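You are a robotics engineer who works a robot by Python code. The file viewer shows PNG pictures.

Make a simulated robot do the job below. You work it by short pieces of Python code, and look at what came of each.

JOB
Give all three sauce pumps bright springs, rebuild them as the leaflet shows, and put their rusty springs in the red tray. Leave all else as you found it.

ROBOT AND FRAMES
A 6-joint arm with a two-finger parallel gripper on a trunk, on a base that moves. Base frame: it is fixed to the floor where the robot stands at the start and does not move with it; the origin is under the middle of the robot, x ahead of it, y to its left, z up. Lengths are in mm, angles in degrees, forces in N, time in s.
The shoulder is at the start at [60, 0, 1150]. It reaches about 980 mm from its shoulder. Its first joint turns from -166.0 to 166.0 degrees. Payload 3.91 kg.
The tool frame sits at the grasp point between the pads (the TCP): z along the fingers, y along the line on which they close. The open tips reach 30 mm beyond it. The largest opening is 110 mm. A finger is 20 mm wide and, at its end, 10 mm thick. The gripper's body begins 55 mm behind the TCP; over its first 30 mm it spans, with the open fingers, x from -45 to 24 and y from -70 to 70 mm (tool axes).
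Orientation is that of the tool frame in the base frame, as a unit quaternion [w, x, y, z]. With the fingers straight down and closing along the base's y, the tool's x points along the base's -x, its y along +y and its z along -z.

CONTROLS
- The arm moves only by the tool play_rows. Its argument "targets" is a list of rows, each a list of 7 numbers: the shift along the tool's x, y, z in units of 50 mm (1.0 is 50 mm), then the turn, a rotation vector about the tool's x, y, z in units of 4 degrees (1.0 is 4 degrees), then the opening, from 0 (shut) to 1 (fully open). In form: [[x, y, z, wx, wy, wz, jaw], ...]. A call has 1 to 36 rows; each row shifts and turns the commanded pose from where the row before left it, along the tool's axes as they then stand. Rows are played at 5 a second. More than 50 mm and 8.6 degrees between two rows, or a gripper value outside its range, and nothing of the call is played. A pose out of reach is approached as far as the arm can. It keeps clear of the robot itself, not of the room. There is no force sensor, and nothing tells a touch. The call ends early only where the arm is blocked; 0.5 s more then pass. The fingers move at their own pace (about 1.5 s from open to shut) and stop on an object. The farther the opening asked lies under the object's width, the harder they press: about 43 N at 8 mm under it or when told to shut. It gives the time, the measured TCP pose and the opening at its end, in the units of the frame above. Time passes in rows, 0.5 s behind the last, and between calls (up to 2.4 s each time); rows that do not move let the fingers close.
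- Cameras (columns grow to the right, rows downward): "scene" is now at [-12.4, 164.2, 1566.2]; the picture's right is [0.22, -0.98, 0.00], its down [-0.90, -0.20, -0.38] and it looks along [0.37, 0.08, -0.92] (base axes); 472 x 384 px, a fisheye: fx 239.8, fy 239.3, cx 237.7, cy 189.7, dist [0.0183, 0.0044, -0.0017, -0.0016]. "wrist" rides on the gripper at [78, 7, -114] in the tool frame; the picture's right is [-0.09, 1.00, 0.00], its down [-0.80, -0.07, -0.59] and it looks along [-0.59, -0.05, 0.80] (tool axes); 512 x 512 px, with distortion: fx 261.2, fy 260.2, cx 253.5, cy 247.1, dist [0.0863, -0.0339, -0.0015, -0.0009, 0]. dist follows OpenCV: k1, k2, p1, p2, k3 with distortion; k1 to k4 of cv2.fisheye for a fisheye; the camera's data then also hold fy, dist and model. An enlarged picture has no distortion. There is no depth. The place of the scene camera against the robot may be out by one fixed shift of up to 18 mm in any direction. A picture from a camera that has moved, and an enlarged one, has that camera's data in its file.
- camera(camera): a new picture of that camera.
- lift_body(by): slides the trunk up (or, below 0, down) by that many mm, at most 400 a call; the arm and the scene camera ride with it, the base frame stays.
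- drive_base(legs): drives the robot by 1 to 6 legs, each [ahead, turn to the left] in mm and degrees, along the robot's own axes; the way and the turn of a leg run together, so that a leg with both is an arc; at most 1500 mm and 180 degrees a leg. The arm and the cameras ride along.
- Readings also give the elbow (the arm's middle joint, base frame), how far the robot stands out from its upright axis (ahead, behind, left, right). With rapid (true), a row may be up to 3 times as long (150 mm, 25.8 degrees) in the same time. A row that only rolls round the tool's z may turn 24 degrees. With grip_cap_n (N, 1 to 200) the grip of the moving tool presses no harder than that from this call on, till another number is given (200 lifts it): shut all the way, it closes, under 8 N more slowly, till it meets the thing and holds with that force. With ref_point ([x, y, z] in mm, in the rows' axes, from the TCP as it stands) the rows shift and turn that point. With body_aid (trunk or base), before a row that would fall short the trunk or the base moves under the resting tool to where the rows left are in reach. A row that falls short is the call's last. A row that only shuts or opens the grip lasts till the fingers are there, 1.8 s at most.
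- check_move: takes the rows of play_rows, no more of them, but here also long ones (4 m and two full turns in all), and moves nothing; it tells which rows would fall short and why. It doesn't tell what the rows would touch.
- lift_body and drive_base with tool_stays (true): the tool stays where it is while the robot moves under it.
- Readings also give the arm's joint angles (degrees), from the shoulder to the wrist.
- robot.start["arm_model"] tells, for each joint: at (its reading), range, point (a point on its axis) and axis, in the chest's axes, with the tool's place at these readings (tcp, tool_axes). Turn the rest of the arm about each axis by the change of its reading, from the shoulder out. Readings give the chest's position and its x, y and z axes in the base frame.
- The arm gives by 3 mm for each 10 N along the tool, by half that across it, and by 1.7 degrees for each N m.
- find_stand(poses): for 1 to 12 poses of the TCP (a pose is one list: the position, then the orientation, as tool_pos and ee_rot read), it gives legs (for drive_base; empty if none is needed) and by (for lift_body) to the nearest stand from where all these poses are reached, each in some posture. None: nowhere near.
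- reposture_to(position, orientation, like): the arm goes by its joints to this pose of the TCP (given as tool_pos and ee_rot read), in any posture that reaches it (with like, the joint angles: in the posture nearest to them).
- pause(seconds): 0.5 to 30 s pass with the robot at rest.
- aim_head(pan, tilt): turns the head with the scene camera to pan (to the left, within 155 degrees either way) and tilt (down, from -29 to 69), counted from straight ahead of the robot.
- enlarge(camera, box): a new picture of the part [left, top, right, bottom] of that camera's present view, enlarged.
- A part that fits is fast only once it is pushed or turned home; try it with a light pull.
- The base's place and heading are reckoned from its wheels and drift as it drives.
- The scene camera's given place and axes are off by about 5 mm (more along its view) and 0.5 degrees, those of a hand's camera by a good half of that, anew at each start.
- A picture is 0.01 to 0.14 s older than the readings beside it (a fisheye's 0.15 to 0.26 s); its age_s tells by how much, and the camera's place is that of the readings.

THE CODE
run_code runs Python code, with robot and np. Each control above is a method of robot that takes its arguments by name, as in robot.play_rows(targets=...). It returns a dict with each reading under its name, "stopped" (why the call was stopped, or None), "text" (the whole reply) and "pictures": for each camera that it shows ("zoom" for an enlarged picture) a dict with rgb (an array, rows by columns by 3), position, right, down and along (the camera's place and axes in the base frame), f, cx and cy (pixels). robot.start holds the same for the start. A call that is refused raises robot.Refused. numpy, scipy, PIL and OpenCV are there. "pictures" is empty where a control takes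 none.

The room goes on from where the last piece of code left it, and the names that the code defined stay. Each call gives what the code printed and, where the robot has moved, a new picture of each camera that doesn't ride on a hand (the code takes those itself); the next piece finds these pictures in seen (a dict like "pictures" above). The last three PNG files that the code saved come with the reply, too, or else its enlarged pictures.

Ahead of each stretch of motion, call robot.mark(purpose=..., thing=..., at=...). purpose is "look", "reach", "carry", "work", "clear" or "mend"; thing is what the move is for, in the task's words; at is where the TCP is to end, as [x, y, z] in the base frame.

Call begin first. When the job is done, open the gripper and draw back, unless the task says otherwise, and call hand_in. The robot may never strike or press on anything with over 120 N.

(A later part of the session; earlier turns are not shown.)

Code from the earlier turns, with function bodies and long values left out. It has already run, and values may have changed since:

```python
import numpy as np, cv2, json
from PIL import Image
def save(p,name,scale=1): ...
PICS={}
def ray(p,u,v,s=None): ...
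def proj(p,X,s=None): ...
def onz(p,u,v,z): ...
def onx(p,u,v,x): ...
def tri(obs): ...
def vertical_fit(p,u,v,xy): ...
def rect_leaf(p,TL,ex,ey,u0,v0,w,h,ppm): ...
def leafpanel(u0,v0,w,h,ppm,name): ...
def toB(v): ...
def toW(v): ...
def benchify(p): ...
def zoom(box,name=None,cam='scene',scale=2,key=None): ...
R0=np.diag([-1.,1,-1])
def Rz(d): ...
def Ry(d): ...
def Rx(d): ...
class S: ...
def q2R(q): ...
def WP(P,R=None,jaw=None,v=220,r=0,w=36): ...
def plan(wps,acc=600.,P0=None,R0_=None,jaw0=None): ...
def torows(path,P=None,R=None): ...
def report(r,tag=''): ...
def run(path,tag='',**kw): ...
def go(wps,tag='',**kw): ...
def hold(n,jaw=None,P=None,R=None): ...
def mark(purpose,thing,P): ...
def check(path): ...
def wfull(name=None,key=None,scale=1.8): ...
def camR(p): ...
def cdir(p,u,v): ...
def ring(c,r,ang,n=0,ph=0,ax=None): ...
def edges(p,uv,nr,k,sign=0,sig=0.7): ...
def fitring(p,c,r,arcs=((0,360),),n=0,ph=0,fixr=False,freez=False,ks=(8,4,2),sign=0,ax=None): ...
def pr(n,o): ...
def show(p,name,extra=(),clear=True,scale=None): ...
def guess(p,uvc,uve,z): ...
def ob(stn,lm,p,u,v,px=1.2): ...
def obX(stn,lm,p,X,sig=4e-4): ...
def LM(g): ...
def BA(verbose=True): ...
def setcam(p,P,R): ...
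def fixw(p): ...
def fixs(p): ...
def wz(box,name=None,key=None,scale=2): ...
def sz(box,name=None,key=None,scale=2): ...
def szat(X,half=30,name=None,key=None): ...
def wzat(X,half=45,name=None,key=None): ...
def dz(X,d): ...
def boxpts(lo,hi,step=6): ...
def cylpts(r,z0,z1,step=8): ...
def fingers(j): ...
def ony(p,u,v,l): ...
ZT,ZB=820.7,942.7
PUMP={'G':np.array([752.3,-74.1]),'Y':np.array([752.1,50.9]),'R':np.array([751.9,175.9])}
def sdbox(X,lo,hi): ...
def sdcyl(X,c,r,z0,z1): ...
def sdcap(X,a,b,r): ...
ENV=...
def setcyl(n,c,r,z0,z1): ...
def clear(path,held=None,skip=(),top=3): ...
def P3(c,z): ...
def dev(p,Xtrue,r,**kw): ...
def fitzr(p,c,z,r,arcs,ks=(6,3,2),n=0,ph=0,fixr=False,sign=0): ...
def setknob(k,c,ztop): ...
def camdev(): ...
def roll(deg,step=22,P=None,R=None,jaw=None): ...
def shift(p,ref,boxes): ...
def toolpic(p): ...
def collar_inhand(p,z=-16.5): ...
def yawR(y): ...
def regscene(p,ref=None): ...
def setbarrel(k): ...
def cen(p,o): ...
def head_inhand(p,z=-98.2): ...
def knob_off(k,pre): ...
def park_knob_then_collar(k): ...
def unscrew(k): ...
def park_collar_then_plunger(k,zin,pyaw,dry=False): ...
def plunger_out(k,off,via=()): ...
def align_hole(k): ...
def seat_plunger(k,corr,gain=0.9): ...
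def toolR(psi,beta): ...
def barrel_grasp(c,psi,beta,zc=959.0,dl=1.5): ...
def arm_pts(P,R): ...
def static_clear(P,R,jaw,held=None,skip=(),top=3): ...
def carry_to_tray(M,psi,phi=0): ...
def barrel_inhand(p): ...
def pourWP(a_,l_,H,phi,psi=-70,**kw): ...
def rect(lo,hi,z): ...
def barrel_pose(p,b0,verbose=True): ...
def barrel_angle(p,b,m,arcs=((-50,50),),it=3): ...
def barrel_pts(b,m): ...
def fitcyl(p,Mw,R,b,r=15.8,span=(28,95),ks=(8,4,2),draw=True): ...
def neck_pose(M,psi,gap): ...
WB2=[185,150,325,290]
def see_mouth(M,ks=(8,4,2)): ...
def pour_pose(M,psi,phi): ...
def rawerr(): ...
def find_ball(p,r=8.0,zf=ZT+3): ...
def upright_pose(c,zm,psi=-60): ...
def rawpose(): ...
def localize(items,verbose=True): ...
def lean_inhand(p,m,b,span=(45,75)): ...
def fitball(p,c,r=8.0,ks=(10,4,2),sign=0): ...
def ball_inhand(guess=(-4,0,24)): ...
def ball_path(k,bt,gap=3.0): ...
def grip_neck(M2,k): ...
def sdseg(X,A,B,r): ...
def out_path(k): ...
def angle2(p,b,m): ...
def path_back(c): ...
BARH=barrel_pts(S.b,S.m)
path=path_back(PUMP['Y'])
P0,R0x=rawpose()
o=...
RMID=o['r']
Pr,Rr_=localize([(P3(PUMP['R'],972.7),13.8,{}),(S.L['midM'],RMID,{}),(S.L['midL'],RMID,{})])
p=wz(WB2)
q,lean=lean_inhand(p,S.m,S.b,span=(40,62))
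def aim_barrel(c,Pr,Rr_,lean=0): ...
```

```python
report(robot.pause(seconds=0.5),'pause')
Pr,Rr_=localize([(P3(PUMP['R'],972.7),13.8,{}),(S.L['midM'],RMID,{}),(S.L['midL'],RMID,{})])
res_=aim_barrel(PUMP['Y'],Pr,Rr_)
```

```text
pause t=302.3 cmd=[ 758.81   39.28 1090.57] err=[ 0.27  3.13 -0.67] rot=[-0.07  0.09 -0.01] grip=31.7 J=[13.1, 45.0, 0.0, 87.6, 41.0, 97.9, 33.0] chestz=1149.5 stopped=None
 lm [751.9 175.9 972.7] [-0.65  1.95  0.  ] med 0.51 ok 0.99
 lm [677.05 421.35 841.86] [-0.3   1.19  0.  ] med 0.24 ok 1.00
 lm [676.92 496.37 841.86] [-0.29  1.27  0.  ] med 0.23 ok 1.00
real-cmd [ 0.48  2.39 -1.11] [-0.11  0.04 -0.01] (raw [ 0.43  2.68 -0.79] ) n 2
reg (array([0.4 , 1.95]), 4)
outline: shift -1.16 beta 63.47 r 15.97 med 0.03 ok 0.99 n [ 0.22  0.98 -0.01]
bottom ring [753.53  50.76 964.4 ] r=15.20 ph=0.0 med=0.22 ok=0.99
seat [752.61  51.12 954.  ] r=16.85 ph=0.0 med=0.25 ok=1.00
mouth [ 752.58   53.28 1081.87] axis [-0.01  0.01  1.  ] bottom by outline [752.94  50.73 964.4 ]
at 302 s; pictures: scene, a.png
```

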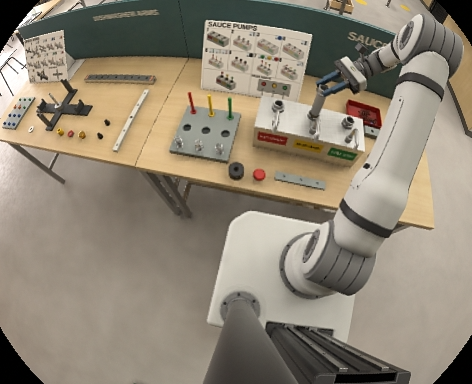

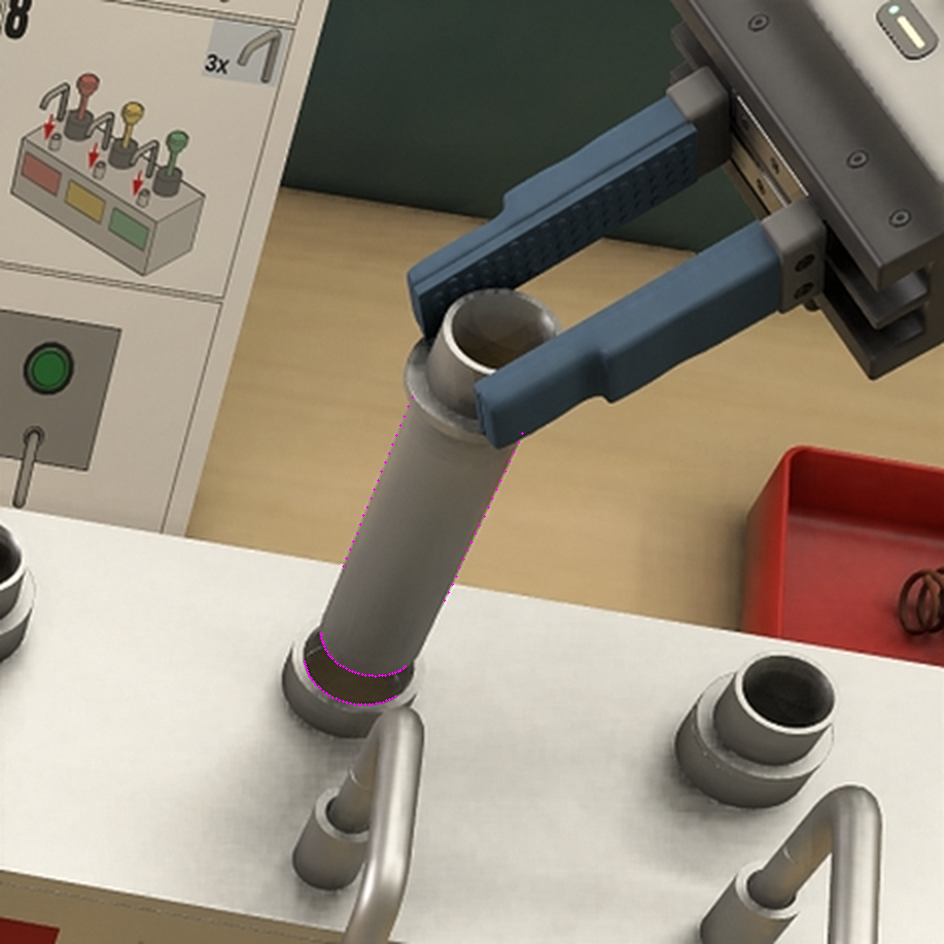

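```python
def enter_seat(bnew,dxy,dz=-17):
    bt_=S.m-117.5*np.array([np.sin(np.radians(bnew)),0,-np.cos(np.radians(bnew))]); Bc=S.P+S.R@bt_
    S.b=bnew; Rn=toolR(-60,bnew); P1=Bc+[dxy[0],dxy[1],0]-Rn@bt_
    return plan([WP(P1+[0,0,-4],Rn,v=20,r=2),WP(P1+[0,0,dz],v=25)])
path=enter_seat(63.4,(-0.6,0.4)); print([p_[0] for p_ in path])
run(path,'enter')
print(rawerr())
Pr,Rr_=localize([(P3(PUMP['R'],972.7),13.8,{}),(S.L['midM'],RMID,{}),(S.L['midL'],RMID,{})])
ps=regscene(szat(P3(PUMP['Y'],1000),36)); x,n,ax=fitcyl(ps,Pr+Rr_@S.m,Rr_,S.b); show(ps,'a.png')
```

```text
[array([ 758.86,   38.68, 1086.96]), array([ 758.87,   38.54, 1082.53]), array([ 758.87,   38.54, 1077.94]), array([ 758.87,   38.54, 1073.44])]
enter t=303.5 cmd=[ 758.87   38.54 1073.44] err=[ 0.3   2.77 -1.04] rot=[ 0.08  0.38 -0.1 ] grip=31.7 J=[13.3, 46.9, 0.0, 87.5, 41.1, 97.4, 31.9] chestz=1149.5 stopped=None
(array([ 2.42,  0.49, -0.52]), array([-0.05,  0.27, -0.03]))
 lm [751.9 175.9 972.7] [0.32 1.27 0.  ] med 0.56 ok 0.98
 lm [677.05 421.35 841.86] [1.15 0.69 0.  ] med 0.24 ok 1.00
 lm [676.92 496.37 841.86] [1.33 0.73 0.  ] med 0.23 ok 1.00
real-cmd [ 0.44  1.35 -0.81] [-0.    0.36  0.01] (raw [ 1.09  1.59 -0.71] ) n 2
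outline: shift -0.85 beta 63.45 r 15.98 med 0.01 ok 0.97 n [ 0.23  0.97 -0.  ]
at 303 s; pictures: scene, a.png
```

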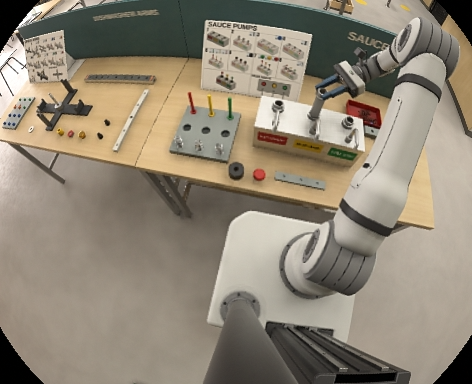

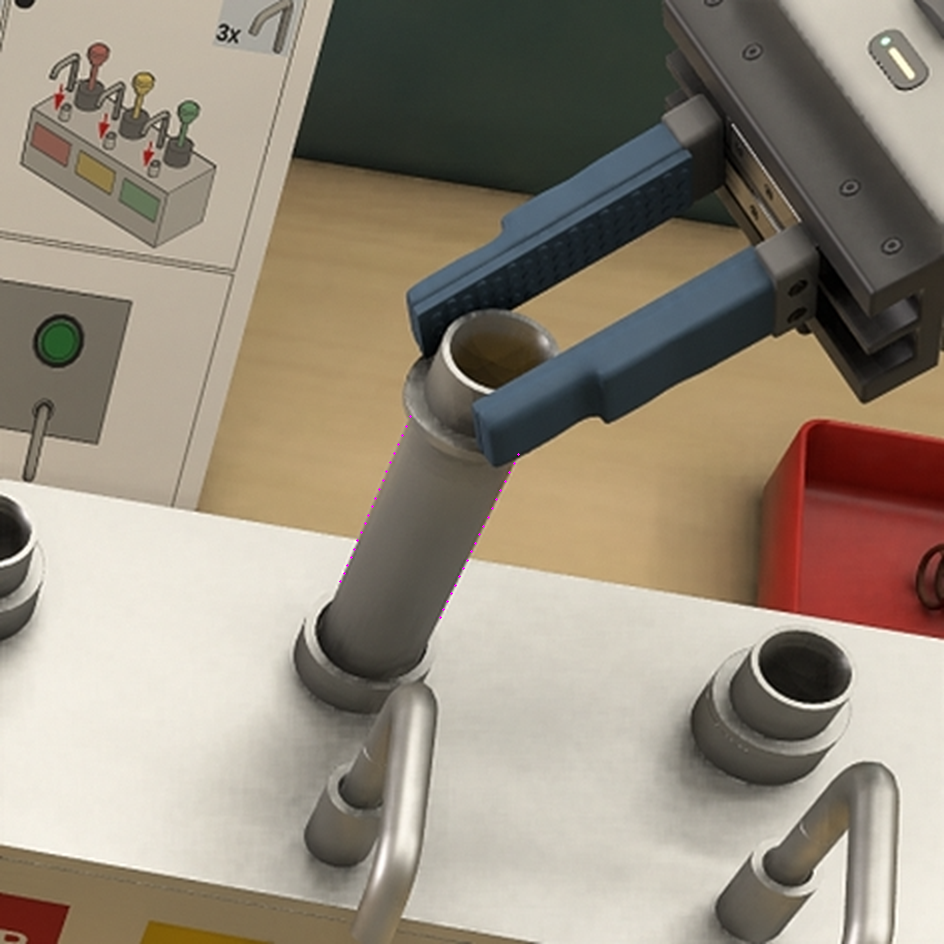

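```python
go([WP([758.8,38.6,992],v=80),WP([758.8,38.6,978.4],v=30)],'home')
print(rawerr())
p=wz(WB2); show(p,'a.png')
Pr,Rr_=localize([(P3(PUMP['R'],972.7),13.8,{})]); print('mouth',Pr+Rr_@S.m)
```

```text
home t=305.5 cmd=[758.8  38.6 978.4] err=[0.54 2.23 0.9 ] rot=[ 0.39  0.06 -0.06] grip=31.7 J=[13.3, 56.2, 0.0, 86.3, 40.8, 91.3, 26.3] chestz=1149.7 stopped=None
(array([2.14, 0.07, 1.92]), array([0.31, 0.12, 0.04]))
 lm [751.9 175.9 972.7] [ 0.6 -0.3  0. ] med 0.41 ok 0.96
real-cmd [0.73 1.46 1.77] [0.35 0.09 0.  ] (raw [1.19 1.46 1.6 ] ) n 1
mouth [752.77  51.8  972.83]
at 305 s; pictures: scene, a.png
```

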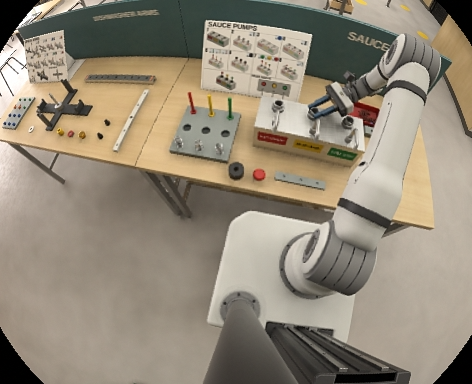

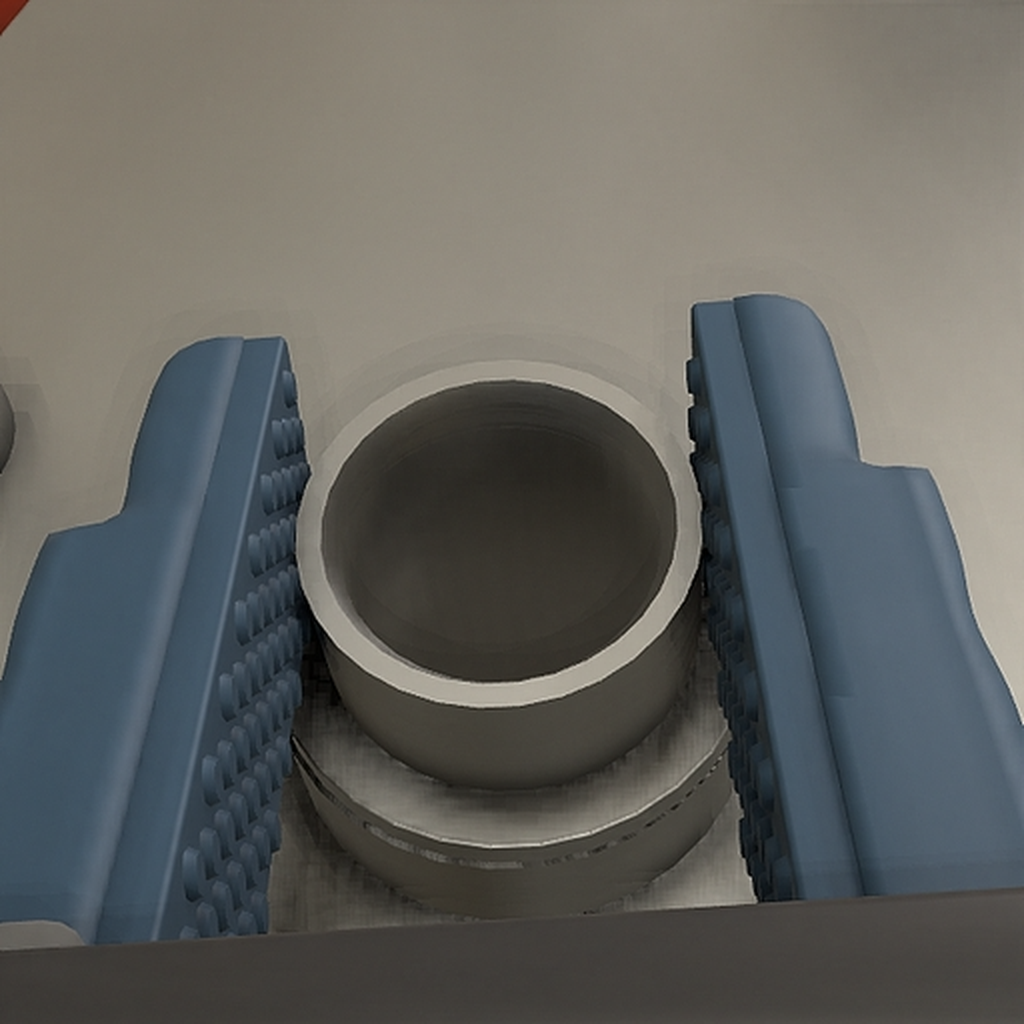

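```python
ps=regscene(szat([925,-225,835],26)); fb=find_ball(ps); print(fb, ps['reg'])
show(ps,'a.png',extra=[rect((881,-280.5),(989,-123.5),857),np.linspace([919,-260,835],[919,-200,835],7),[[898.4,-249,831.7]]])
```

```text
[] (array([0.25, 1.35]), 6)
at 305 s; pictures: a.png
```

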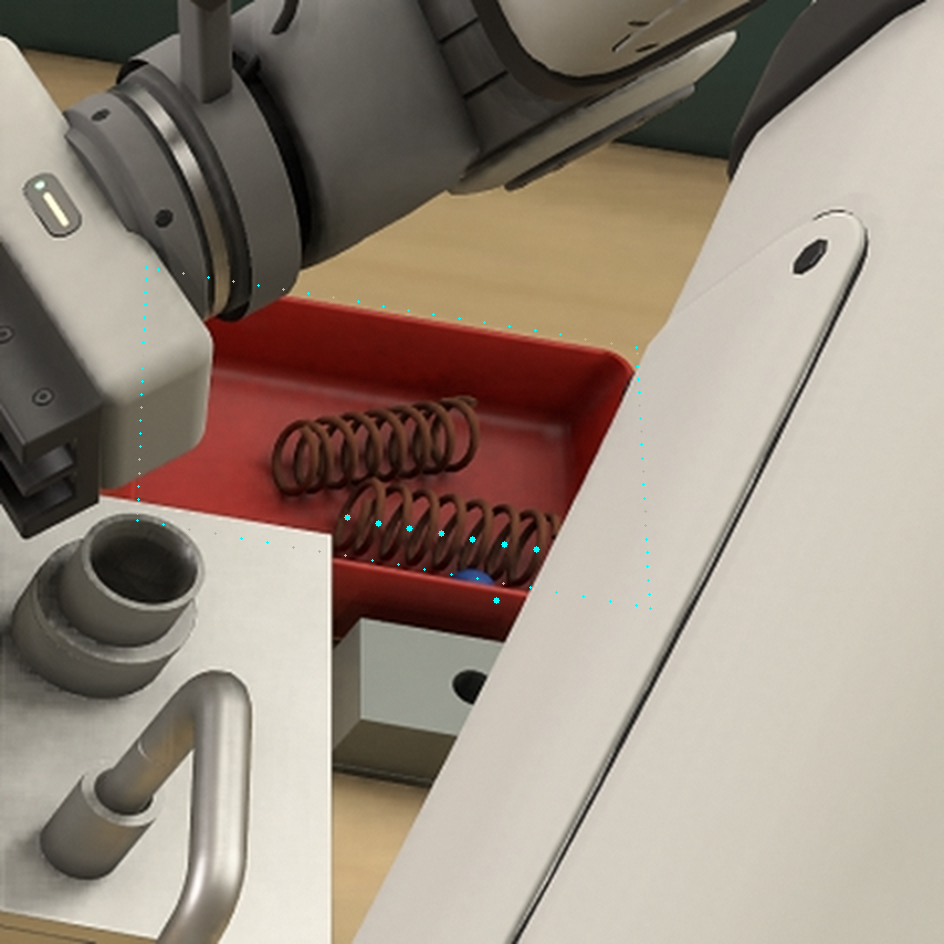

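```python
ENV['old2']=lambda X: sdseg(X,[918.5,-208,835],[918.5,-260,835],11.5)
mark('clear','barrel of the mustard pump',S.P)
run(hold(1,50),'release'); setbarrel('Y'); ENV.pop('bossY')
M2=see_mouth(P3(PUMP['Y'],971.5),ks=(12,6,2)); print(rawerr())
Pa=np.array([897.,-242.5,893.])
path=plan([WP(S.P+[2,-3,36],toolR(-60,62),r=22,v=150),WP([850,-140,1000],toolR(-28,24),r=70,w=34,jaw=28),WP(Pa+[0,0,30],R0,r=22,w=34),WP(Pa,v=90)])
d=clear(path,top=4,skip=('barrelY',)); check(path)
print([static_clear(P,R,j,top=1) for P,R,j in path[::2]])
```

```text
release t=306.1 cmd=[758.8  38.6 978.4] err=[ 0.01  0.52 -0.  ] rot=[ 0.39  0.06 -0.06] grip=50.2 J=[13.4, 56.3, 0.0, 86.4, 40.8, 91.2, 26.1] chestz=1149.5 stopped=None
mouth [751.97  50.15 972.91] r=13.80 ph=0.0 med=0.16 ok=0.98
flange [752.08  50.01 957.71] r=20.50 ph=0.0 med=0.23 ok=1.00
in tool [ 1.1  -0.14 14.45] corner above flange -1.69
(array([ 0.19,  0.26, -0.28]), array([0.34, 0.19, 0.  ]))
rows 17 clear: [(('fing', 'tray'), np.float64(6.0), 16), (('fing', 'barrelG'), np.float64(16.4), 5), (('fing', 'old2'), np.float64(18.8), 16), (('body', 'barrelG'), np.float64(21.3), 0)]
17 every row is in reach
[([(9.8, 'fing', 'barrelY')], 612, 96), ([(23.6, 'fing', 'barrelY')], 633, 97), ([(19.1, 'fing', 'barrelG')], 661, 97), ([(28.8, 'fing', 'barrelG')], 681, 95), ([(33.4, 'fing', 'box')], 692, 89), ([(54.0, 'fing', 'box')], 694, 81), ([(58.9, 'fing', 'tray')], 692, 70), ([(32.4, 'fing', 'tray')], 691, 61), ([(6.0, 'fing', 'tray')], 692, 58)]
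at 306 s; pictures: scene, a.png
```

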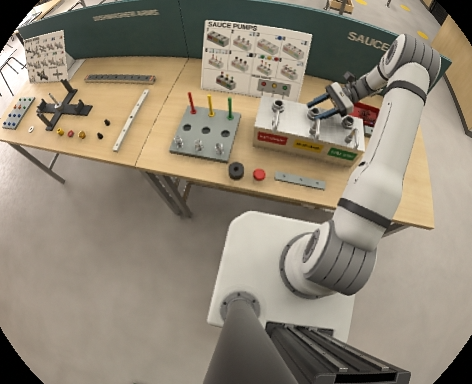

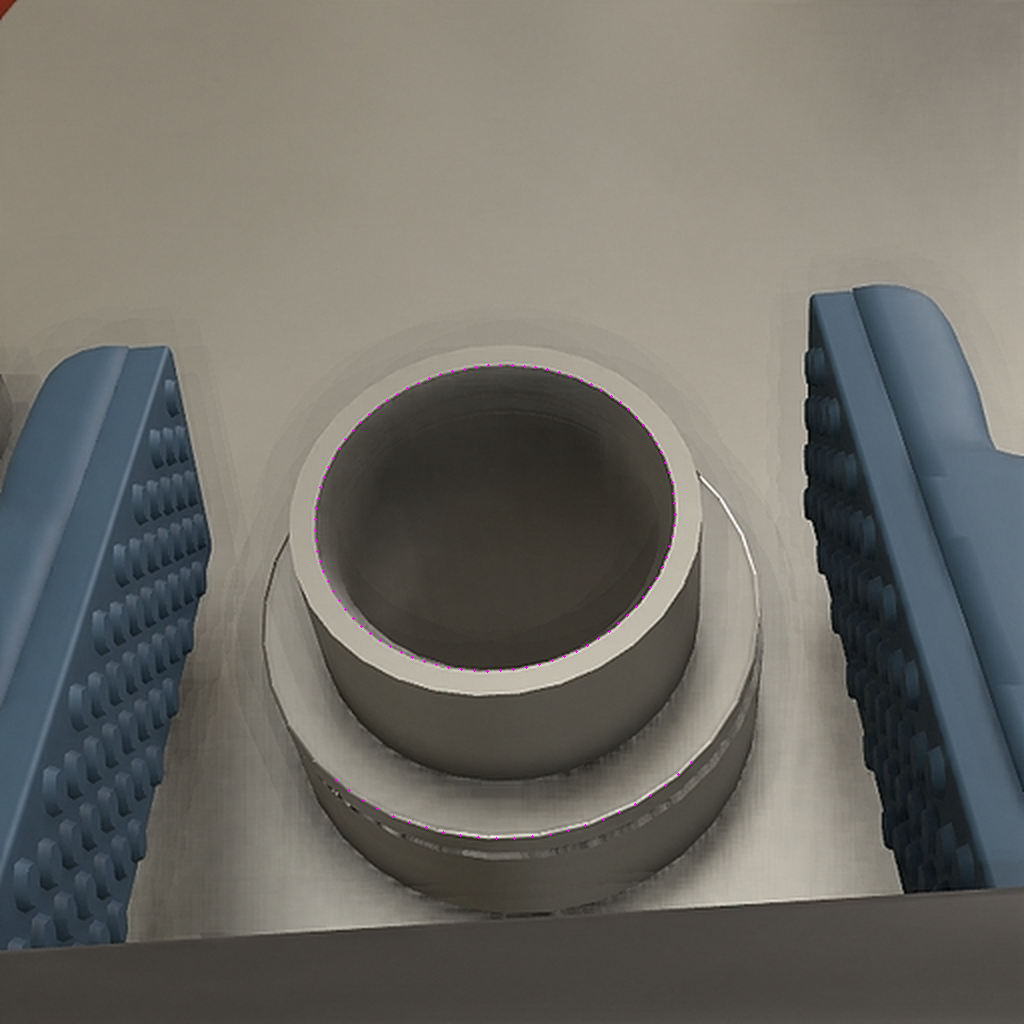

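```python
print(clear(path,top=3))
mark('reach','blue ball',[897,-242.5,856])
run(path,'above ball')
print(rawerr())
p=wzat([900,-242,835],60); fb=find_ball(p); print(fb)
show(p,'a.png',extra=[rect((884,-277.5),(986,-126.5),857),np.linspace([907,-270,835],[907,-200,835],15)])
```

```text
rows 17 clear: [(('fing', 'tray'), np.float64(6.0), 16), (('fing', 'barrelY'), np.float64(8.9), 1), (('fing', 'barrelG'), np.float64(16.4), 5)]
6.0
above ball t=309.9 cmd=[ 897.  -242.5  893. ] err=[-0.54  2.74 -2.4 ] rot=[ 0.19  0.48 -0.09] grip=28.8 J=[22.4, 63.7, 0.0, 64.2, 0.1, 52.5, -22.2] chestz=1149.5 stopped=None
(array([-1.34,  1.24, -0.6 ]), array([0.3 , 0.26, 0.01]))
[(array([257., 248.]), np.int32(5873), array([ 900.85, -242.13,  831.7 ]))]
at 310 s; pictures: scene, a.png
```

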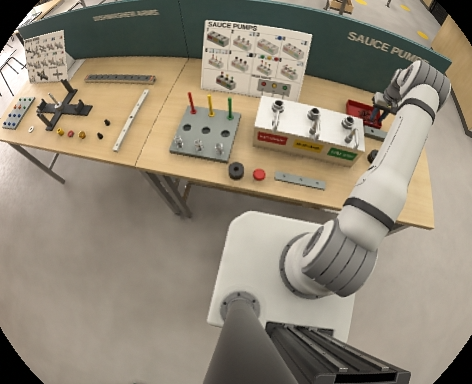

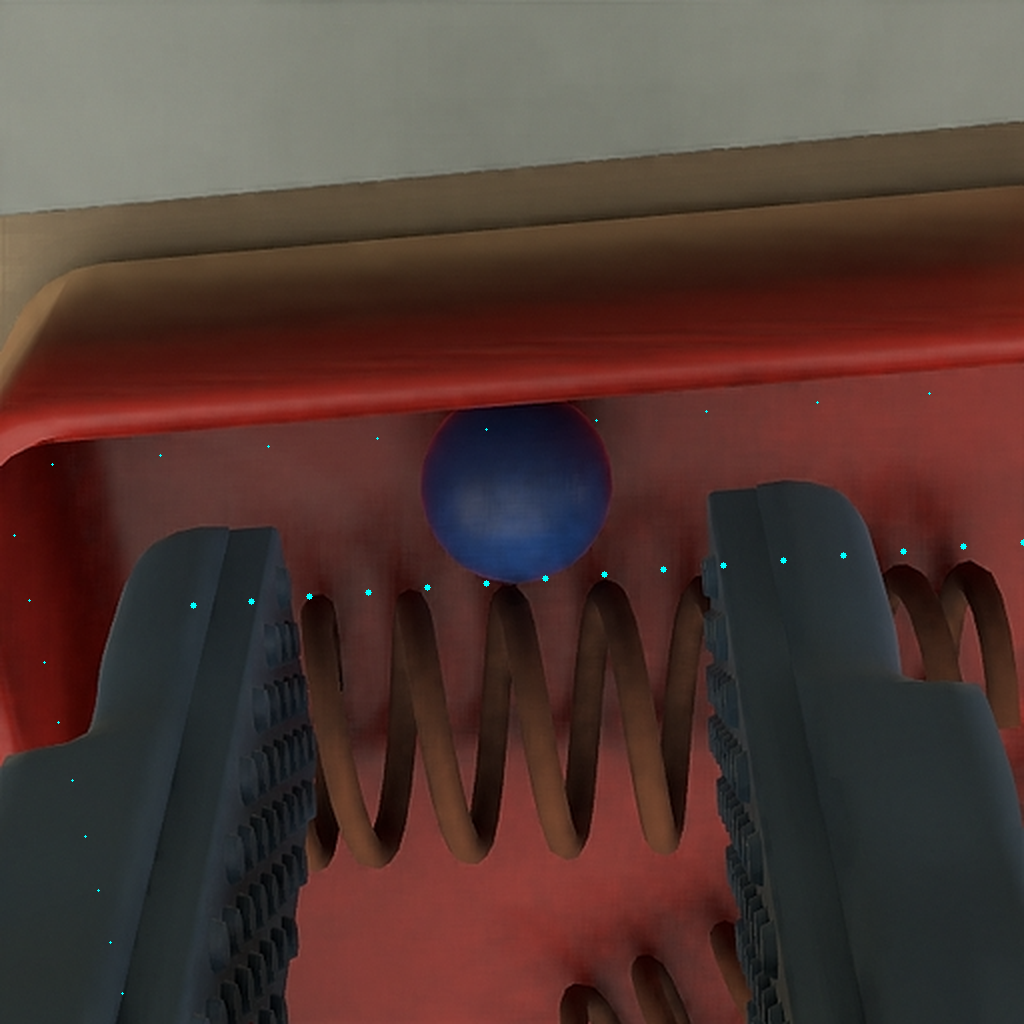

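```python
Pg=np.array([896.2,-242.2,856.4])
path=plan([WP([896.4,-242.2,884],r=4,v=60,jaw=26),WP(Pg,v=55)],acc=300)
mark('reach','blue ball',Pg)
run(path+hold(1,9,P=Pg),'grip ball')
q,bt=ball_inhand(); show(q,'a.png'); print(rawerr())
```

```text
grip ball t=311.9 cmd=[ 896.2 -242.2  856.4] err=[-0.35  1.84 -1.2 ] rot=[ 0.19  0.48 -0.09] grip=14.4 J=[22.4, 66.9, 0.0, 63.5, 0.0, 50.0, -22.1] chestz=1149.5 stopped=None
ball in hand [-4.36 -0.18 23.78] r=6.69 ph=0.0 med=0.95 ok=0.84
(array([-1.24,  2.75,  1.2 ]), array([ 0.22,  0.32, -0.07]))
at 312 s; pictures: scene, a.png
```

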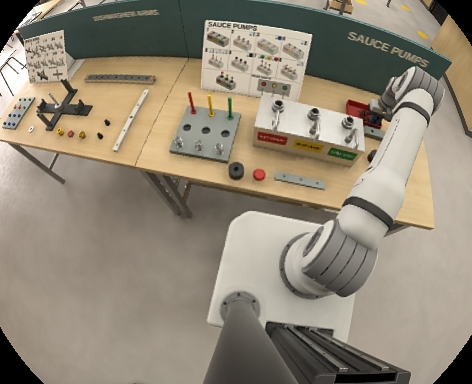

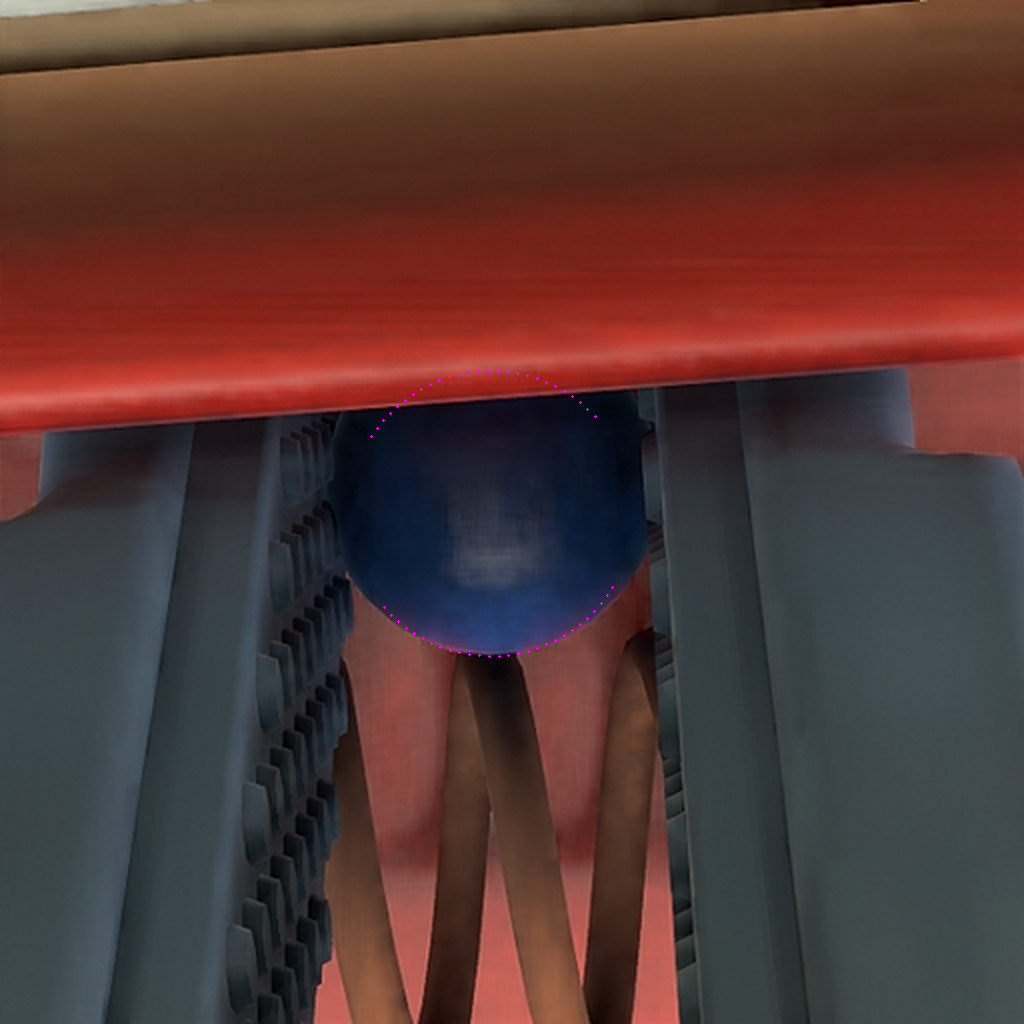

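```python
bt=np.array([-3.3,0,24.4])
def ball_path(k,bt,psi0,gap=3.0,dxy=(0,0)):
    Rd=toolR(-60,31); low=(Rd@np.array([-10,0,30.]))[2]; Pd=P3(PUMP[k],0)-Rd@bt; Pd[2]=972.7+gap-low; Pd[:2]+=dxy
    P1=S.P+[0,0,62]
    mid=np.array([(P1[0]+Pd[0])/2+18,min(-135,Pd[1]-70),1030])
    return plan([WP(S.P+[0,0,22],v=70),WP(P1,r=26,v=160),WP(mid,toolR((psi0-60)/2-3*np.sign(psi0+60),17),r=70,w=34),WP(Pd+[0,0,26],Rd,r=16,w=34),WP(Pd,v=70)]),Pd
path,Pd=ball_path('Y',bt,0,dxy=(0,-0.5))
d=clear(path,top=5); check(path); print(Pd)
mark('carry','blue ball of the mustard pump',Pd)
run(path,'ball over Y')
print(rawerr())
p=wz([205,170,305,270]); show(p,'a.png',extra=[ring(P3(PUMP['Y'],972.7),13.8,np.arange(0,360,6.)),ring(P3(PUMP['Y'],957.5),20.5,np.arange(0,360,6.))])
```

```text
rows 16 clear: [(('fing', 'old2'), np.float64(1.0), 0), (('fing', 'tray'), np.float64(2.2), 0), (('fing', 'barrelY'), np.float64(3.0), 15), (('fing', 'table'), np.float64(12.1), 0), (('fing', 'block'), np.float64(19.2), 0)]
16 every row is in reach
[ 756.97   41.97 1006.57]
ball over Y t=315.6 cmd=[ 756.97   41.97 1006.57] err=[ 1.43  2.16 -2.07] rot=[-0.01  0.35  0.26] grip=14.4 J=[7.1, 39.6, 0.0, 99.1, 27.0, 64.3, 36.1] chestz=1149.5 stopped=None
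(array([ 2.22,  2.3 , -0.75]), array([-0.12,  0.33,  0.15]))
at 316 s; pictures: scene, a.png
```

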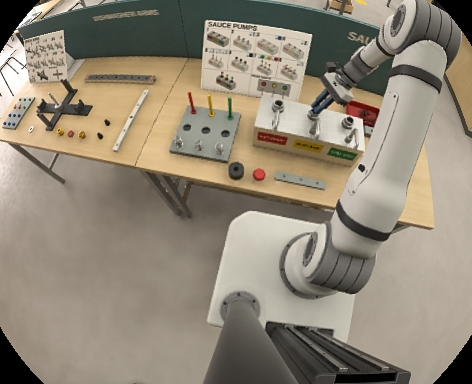

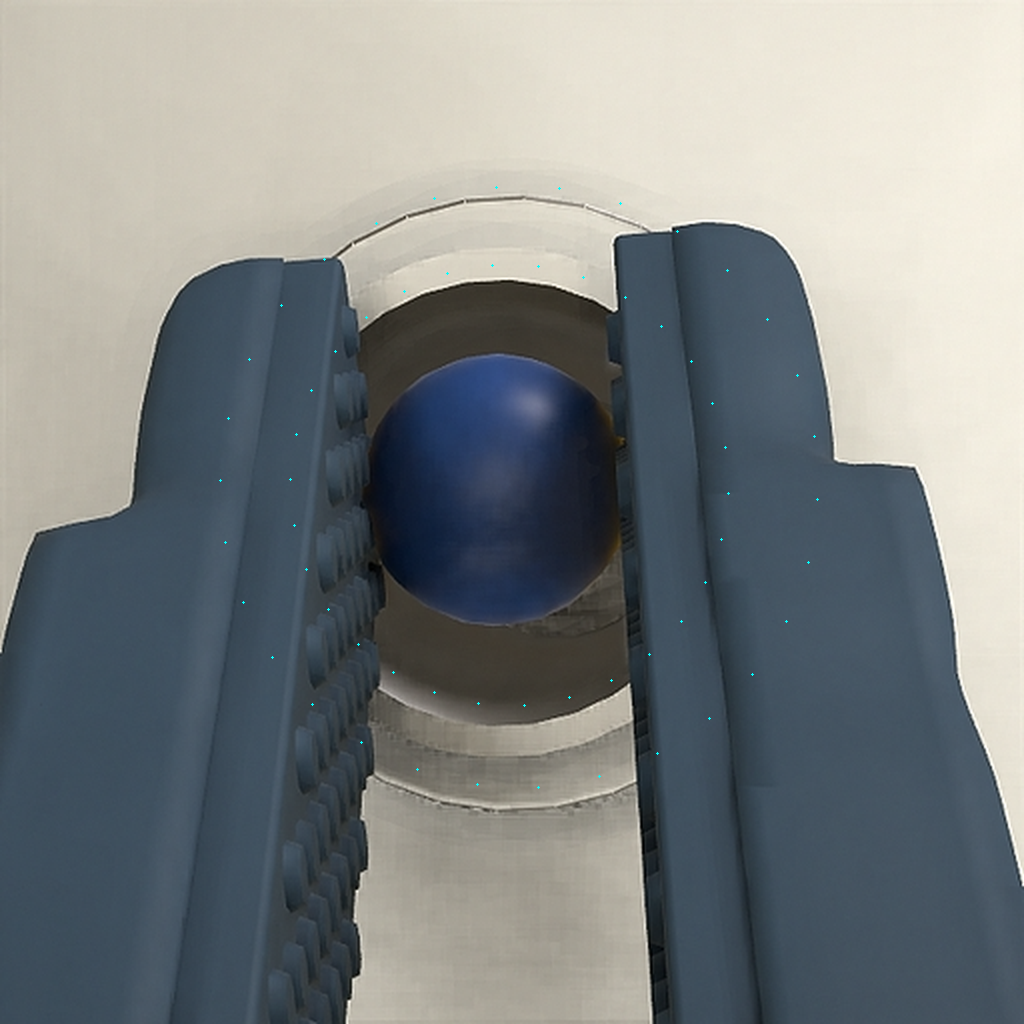

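```python
mark('clear','blue ball of the mustard pump',S.P)
run(hold(1,48),'drop ball Y')
p=wz([225,185,295,255]); im=p['rgb'].astype(float); Image.fromarray((255*(im/255)**0.6).astype(np.uint8)).resize((900,900),Image.LANCZOS).save('a.png'); PICS['ballY']=p
S.psi=-60; M=P3(PUMP['G'],972.7)
Pn,Rn=neck_pose(M,-60,4)
path=plan([WP(S.P+[1,-8,10],toolR(-60,33),r=8,v=120),WP(Pn+[0,14,44],toolR(-60,60),r=22,w=34),WP(Pn+[0,0,14],Rn,r=6,v=120),WP(Pn,v=60)])
clear(path,top=5); check(path); print(Pn, static_clear(Pn,Rn,48))
```

```text
drop ball Y t=316.3 cmd=[ 756.97   41.97 1006.57] err=[ 1.53  2.17 -2.27] rot=[-0.01  0.35  0.26] grip=48.2 J=[7.1, 39.6, 0.0, 99.1, 27.0, 64.2, 36.1] chestz=1149.5 stopped=None
rows 8 clear: [(('fing', 'barrelG'), np.float64(6.3), 7), (('fing', 'barrelY'), np.float64(10.8), 0), (('fing', 'box'), np.float64(18.8), 7), (('fing', 'spoutG'), np.float64(24.2), 7), (('body', 'box'), np.float64(24.2), 7)]
8 every row is in reach
[759.34 -86.29 983.64] ([(6.3, 'fing', 'barrelG'), (18.8, 'fing', 'box'), (24.2, 'body', 'box')], 654, 106)
at 317 s; pictures: scene, a.png
```

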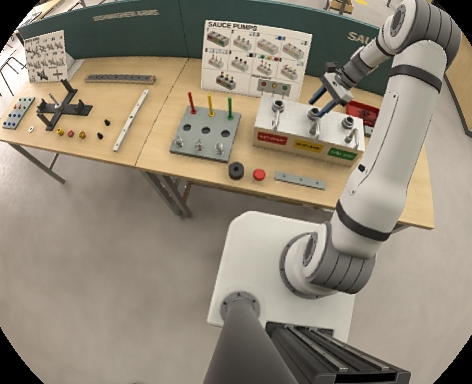

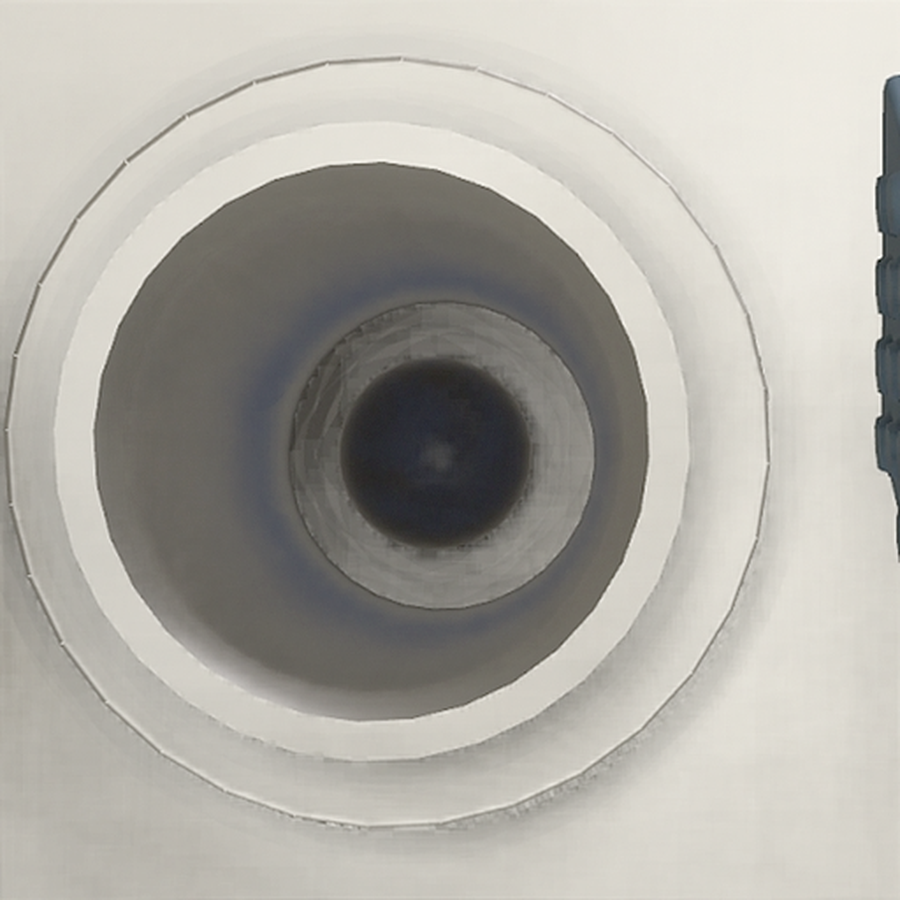

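```python
mark('reach','barrel of the relish pump',Pn)
run(path,'to G neck')
print(rawerr())
M2=see_mouth(M,ks=(14,6,2))
```

```text
to G neck t=318.5 cmd=[759.34 -86.29 983.64] err=[-0.25  1.06 -0.14] rot=[0.33 0.22 0.11] grip=48.2 J=[24.3, 60.4, 0.0, 76.2, 32.6, 100.8, 24.2] chestz=1149.5 stopped=None
(array([-0.18,  1.17, -0.52]), array([ 0.27,  0.13, -0.05]))
mouth [753.54 -75.48 973.41] r=13.80 ph=0.0 med=0.15 ok=0.98
flange [753.65 -75.63 958.21] r=20.50 ph=0.0 med=0.20 ok=1.00
in tool [-3.82  0.38 15.51] corner above flange 3.29
at 319 s; pictures: scene, a.png
```

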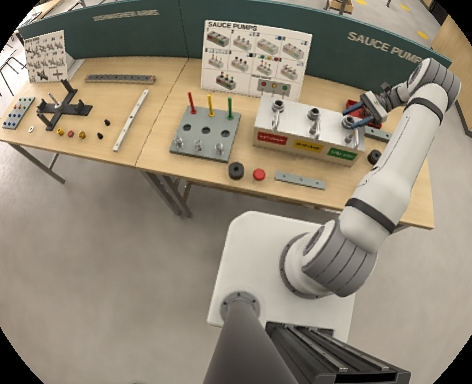

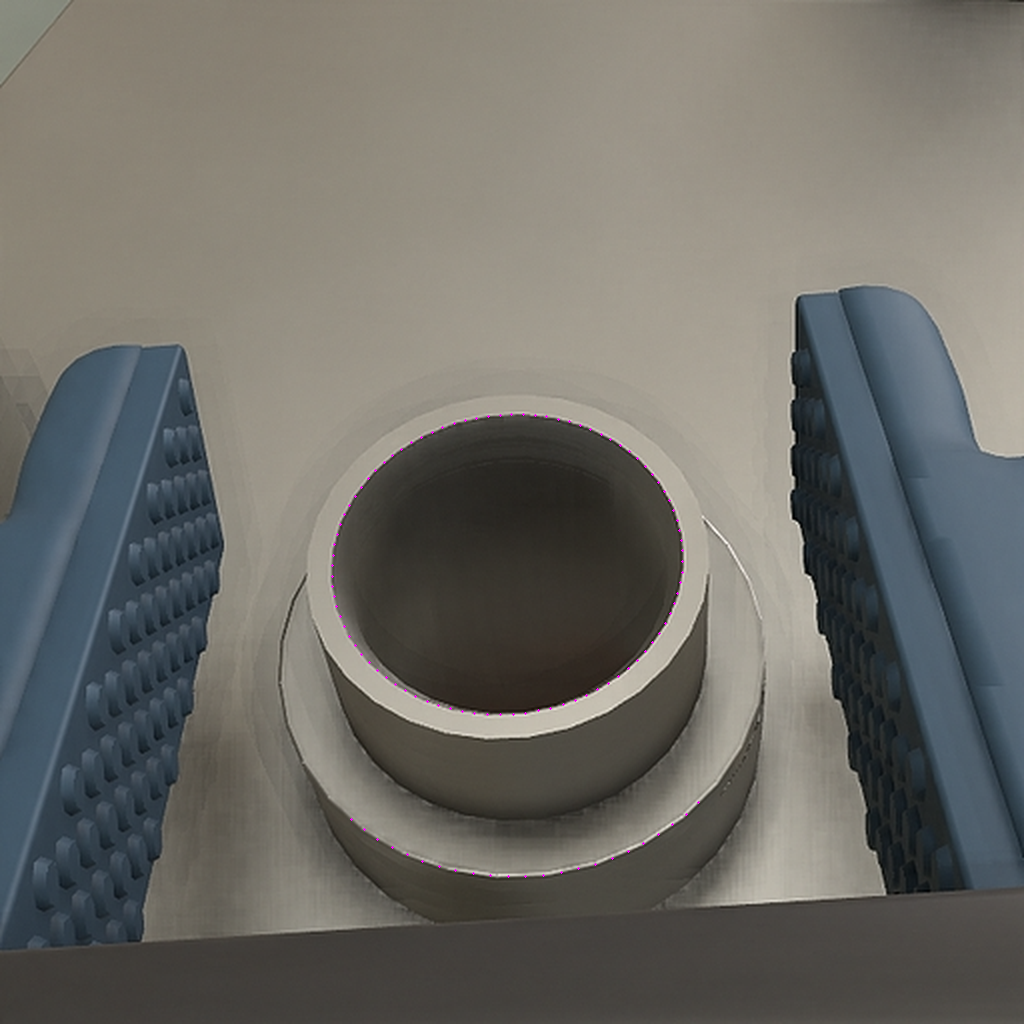

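```python
M3=grip_neck(M2,'G'); BARH=barrel_pts(S.b,S.m); print(rawerr()); PGRIP=S.P.copy()
ENV.pop('barrelG'); setcyl('bossG',PUMP['G'],16.85,ZB,954)
PSI=-86; LA=915.
P=S.P.copy()
path=plan([WP(P+[0,0,12],v=45),WP(P+[0,0,128],v=120),WP(P+[0,0,146],v=120,r=12),WP([840,-150,1105],toolR(-72,30),r=60,w=32),pourWP(LA,-190,160,0,psi=PSI,w=32)])
for P,R,j in path[5::2]: print(P,static_clear(P,R,31.5,held=BARH,top=2))
check(path)
```

```text
gripBarrel t=320.1 cmd=[760.58 -87.68 978.35] err=[-0.31  2.03  1.15] rot=[0.35 0.27 0.05] grip=31.9 J=[24.3, 61.2, 0.0, 75.2, 32.6, 101.1, 24.4] chestz=1149.6 stopped=None
mouth [753.37 -75.2  971.06] r=13.80 ph=0.0 med=0.20 ok=0.98
flange [753.51 -75.34 955.86] r=20.50 ph=0.0 med=0.21 ok=1.00
in tool [-0.24 -0.01 16.15] corner above flange 0.35
(array([-0.42,  0.18,  2.07]), array([ 0.31,  0.17, -0.08]))
[ 760.58  -87.68 1094.38] ([(13.1, 'held', 'bossG'), (24.4, 'held', 'box')], 652, 114)
[ 769.45  -94.64 1122.19] ([(39.2, 'held', 'bossG'), (50.5, 'held', 'box')], 659, 114)
[ 796.95 -116.22 1115.49] ([(42.0, 'held', 'box'), (56.8, 'held', 'bossG')], 671, 106)
[ 824.14 -137.4  1108.32] ([(57.2, 'held', 'box'), (107.6, 'held', 'bossG')], 679, 98)
[ 846.38 -152.28 1093.71] ([(92.3, 'held', 'box'), (120.2, 'held', 'tray')], 678, 88)
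[ 863.14 -160.16 1070.87] ([(103.6, 'held', 'box'), (107.3, 'fing', 'box')], 670, 77)
[ 879.27 -167.25 1047.08] ([(93.2, 'fing', 'box'), (101.1, 'held', 'box')], 662, 68)
[ 895.39 -174.33 1023.3 ] ([(90.8, 'fing', 'box'), (105.4, 'held', 'box')], 658, 61)
[ 911.14 -181.25 1000.07] ([(99.9, 'fing', 'box'), (107.0, 'held', 'tray')], 659, 57)
23 every row is in reach
at 320 s; pictures: scene, a.png
```

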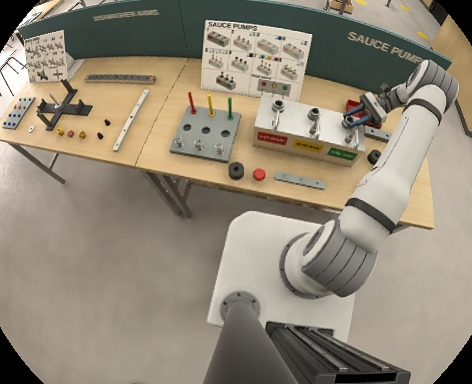

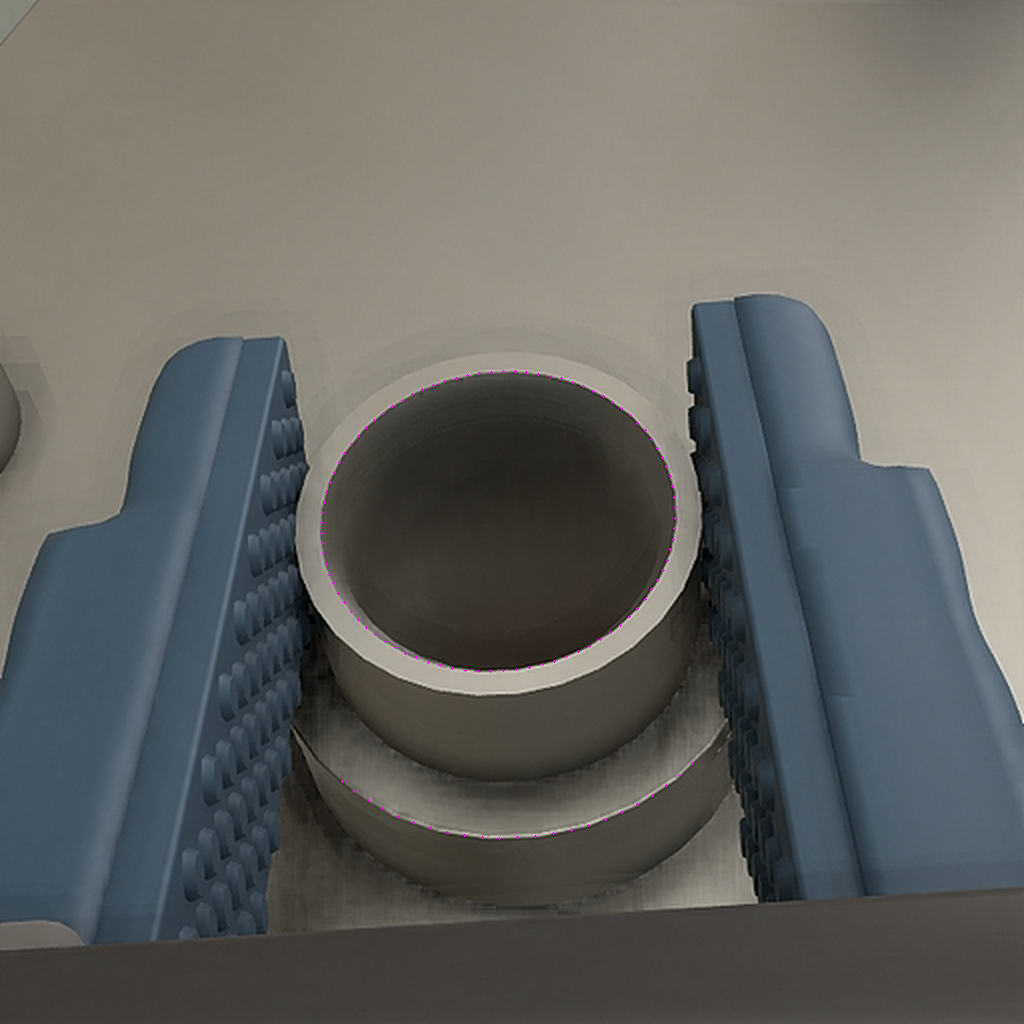

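```python
mark('carry','barrel of the relish pump',path[-1][0])
run(path,'level')
print(rawerr())
p=wz(WB2); q,b,m=angle2(p,63,S.m); show(q,'a.png'); print(b,m)
wfull('b.png');
```

```text
level t=325.8 cmd=[ 914.5  -182.72  995.11] err=[-1.    1.04 -3.11] rot=[ 0.05  0.02 -0.13] grip=31.6 J=[9.9, 52.0, 0.0, 74.5, -32.6, 51.9, 96.6] chestz=1149.5 stopped=None
(array([ 0.11,  1.87, -1.57]), array([ 0.11, -0.  , -0.14]))
beta 63.0 mouth [-0.19 -0.02 15.85] med 0.24 0.18 flange-mouth [ -0.11  -0.16 -15.2 ]
beta 62.3 mouth [-0.44 -0.04 16.24] med 0.25 0.26 flange-mouth [  0.05  -0.14 -15.2 ]
beta 62.1 mouth [-0.55 -0.05 16.4 ] med 0.26 0.27 flange-mouth [  0.12  -0.15 -15.2 ]
61.967819633563934 [-0.55 -0.05 16.4 ]
at 326 s; pictures: scene, a.png, b.png
```

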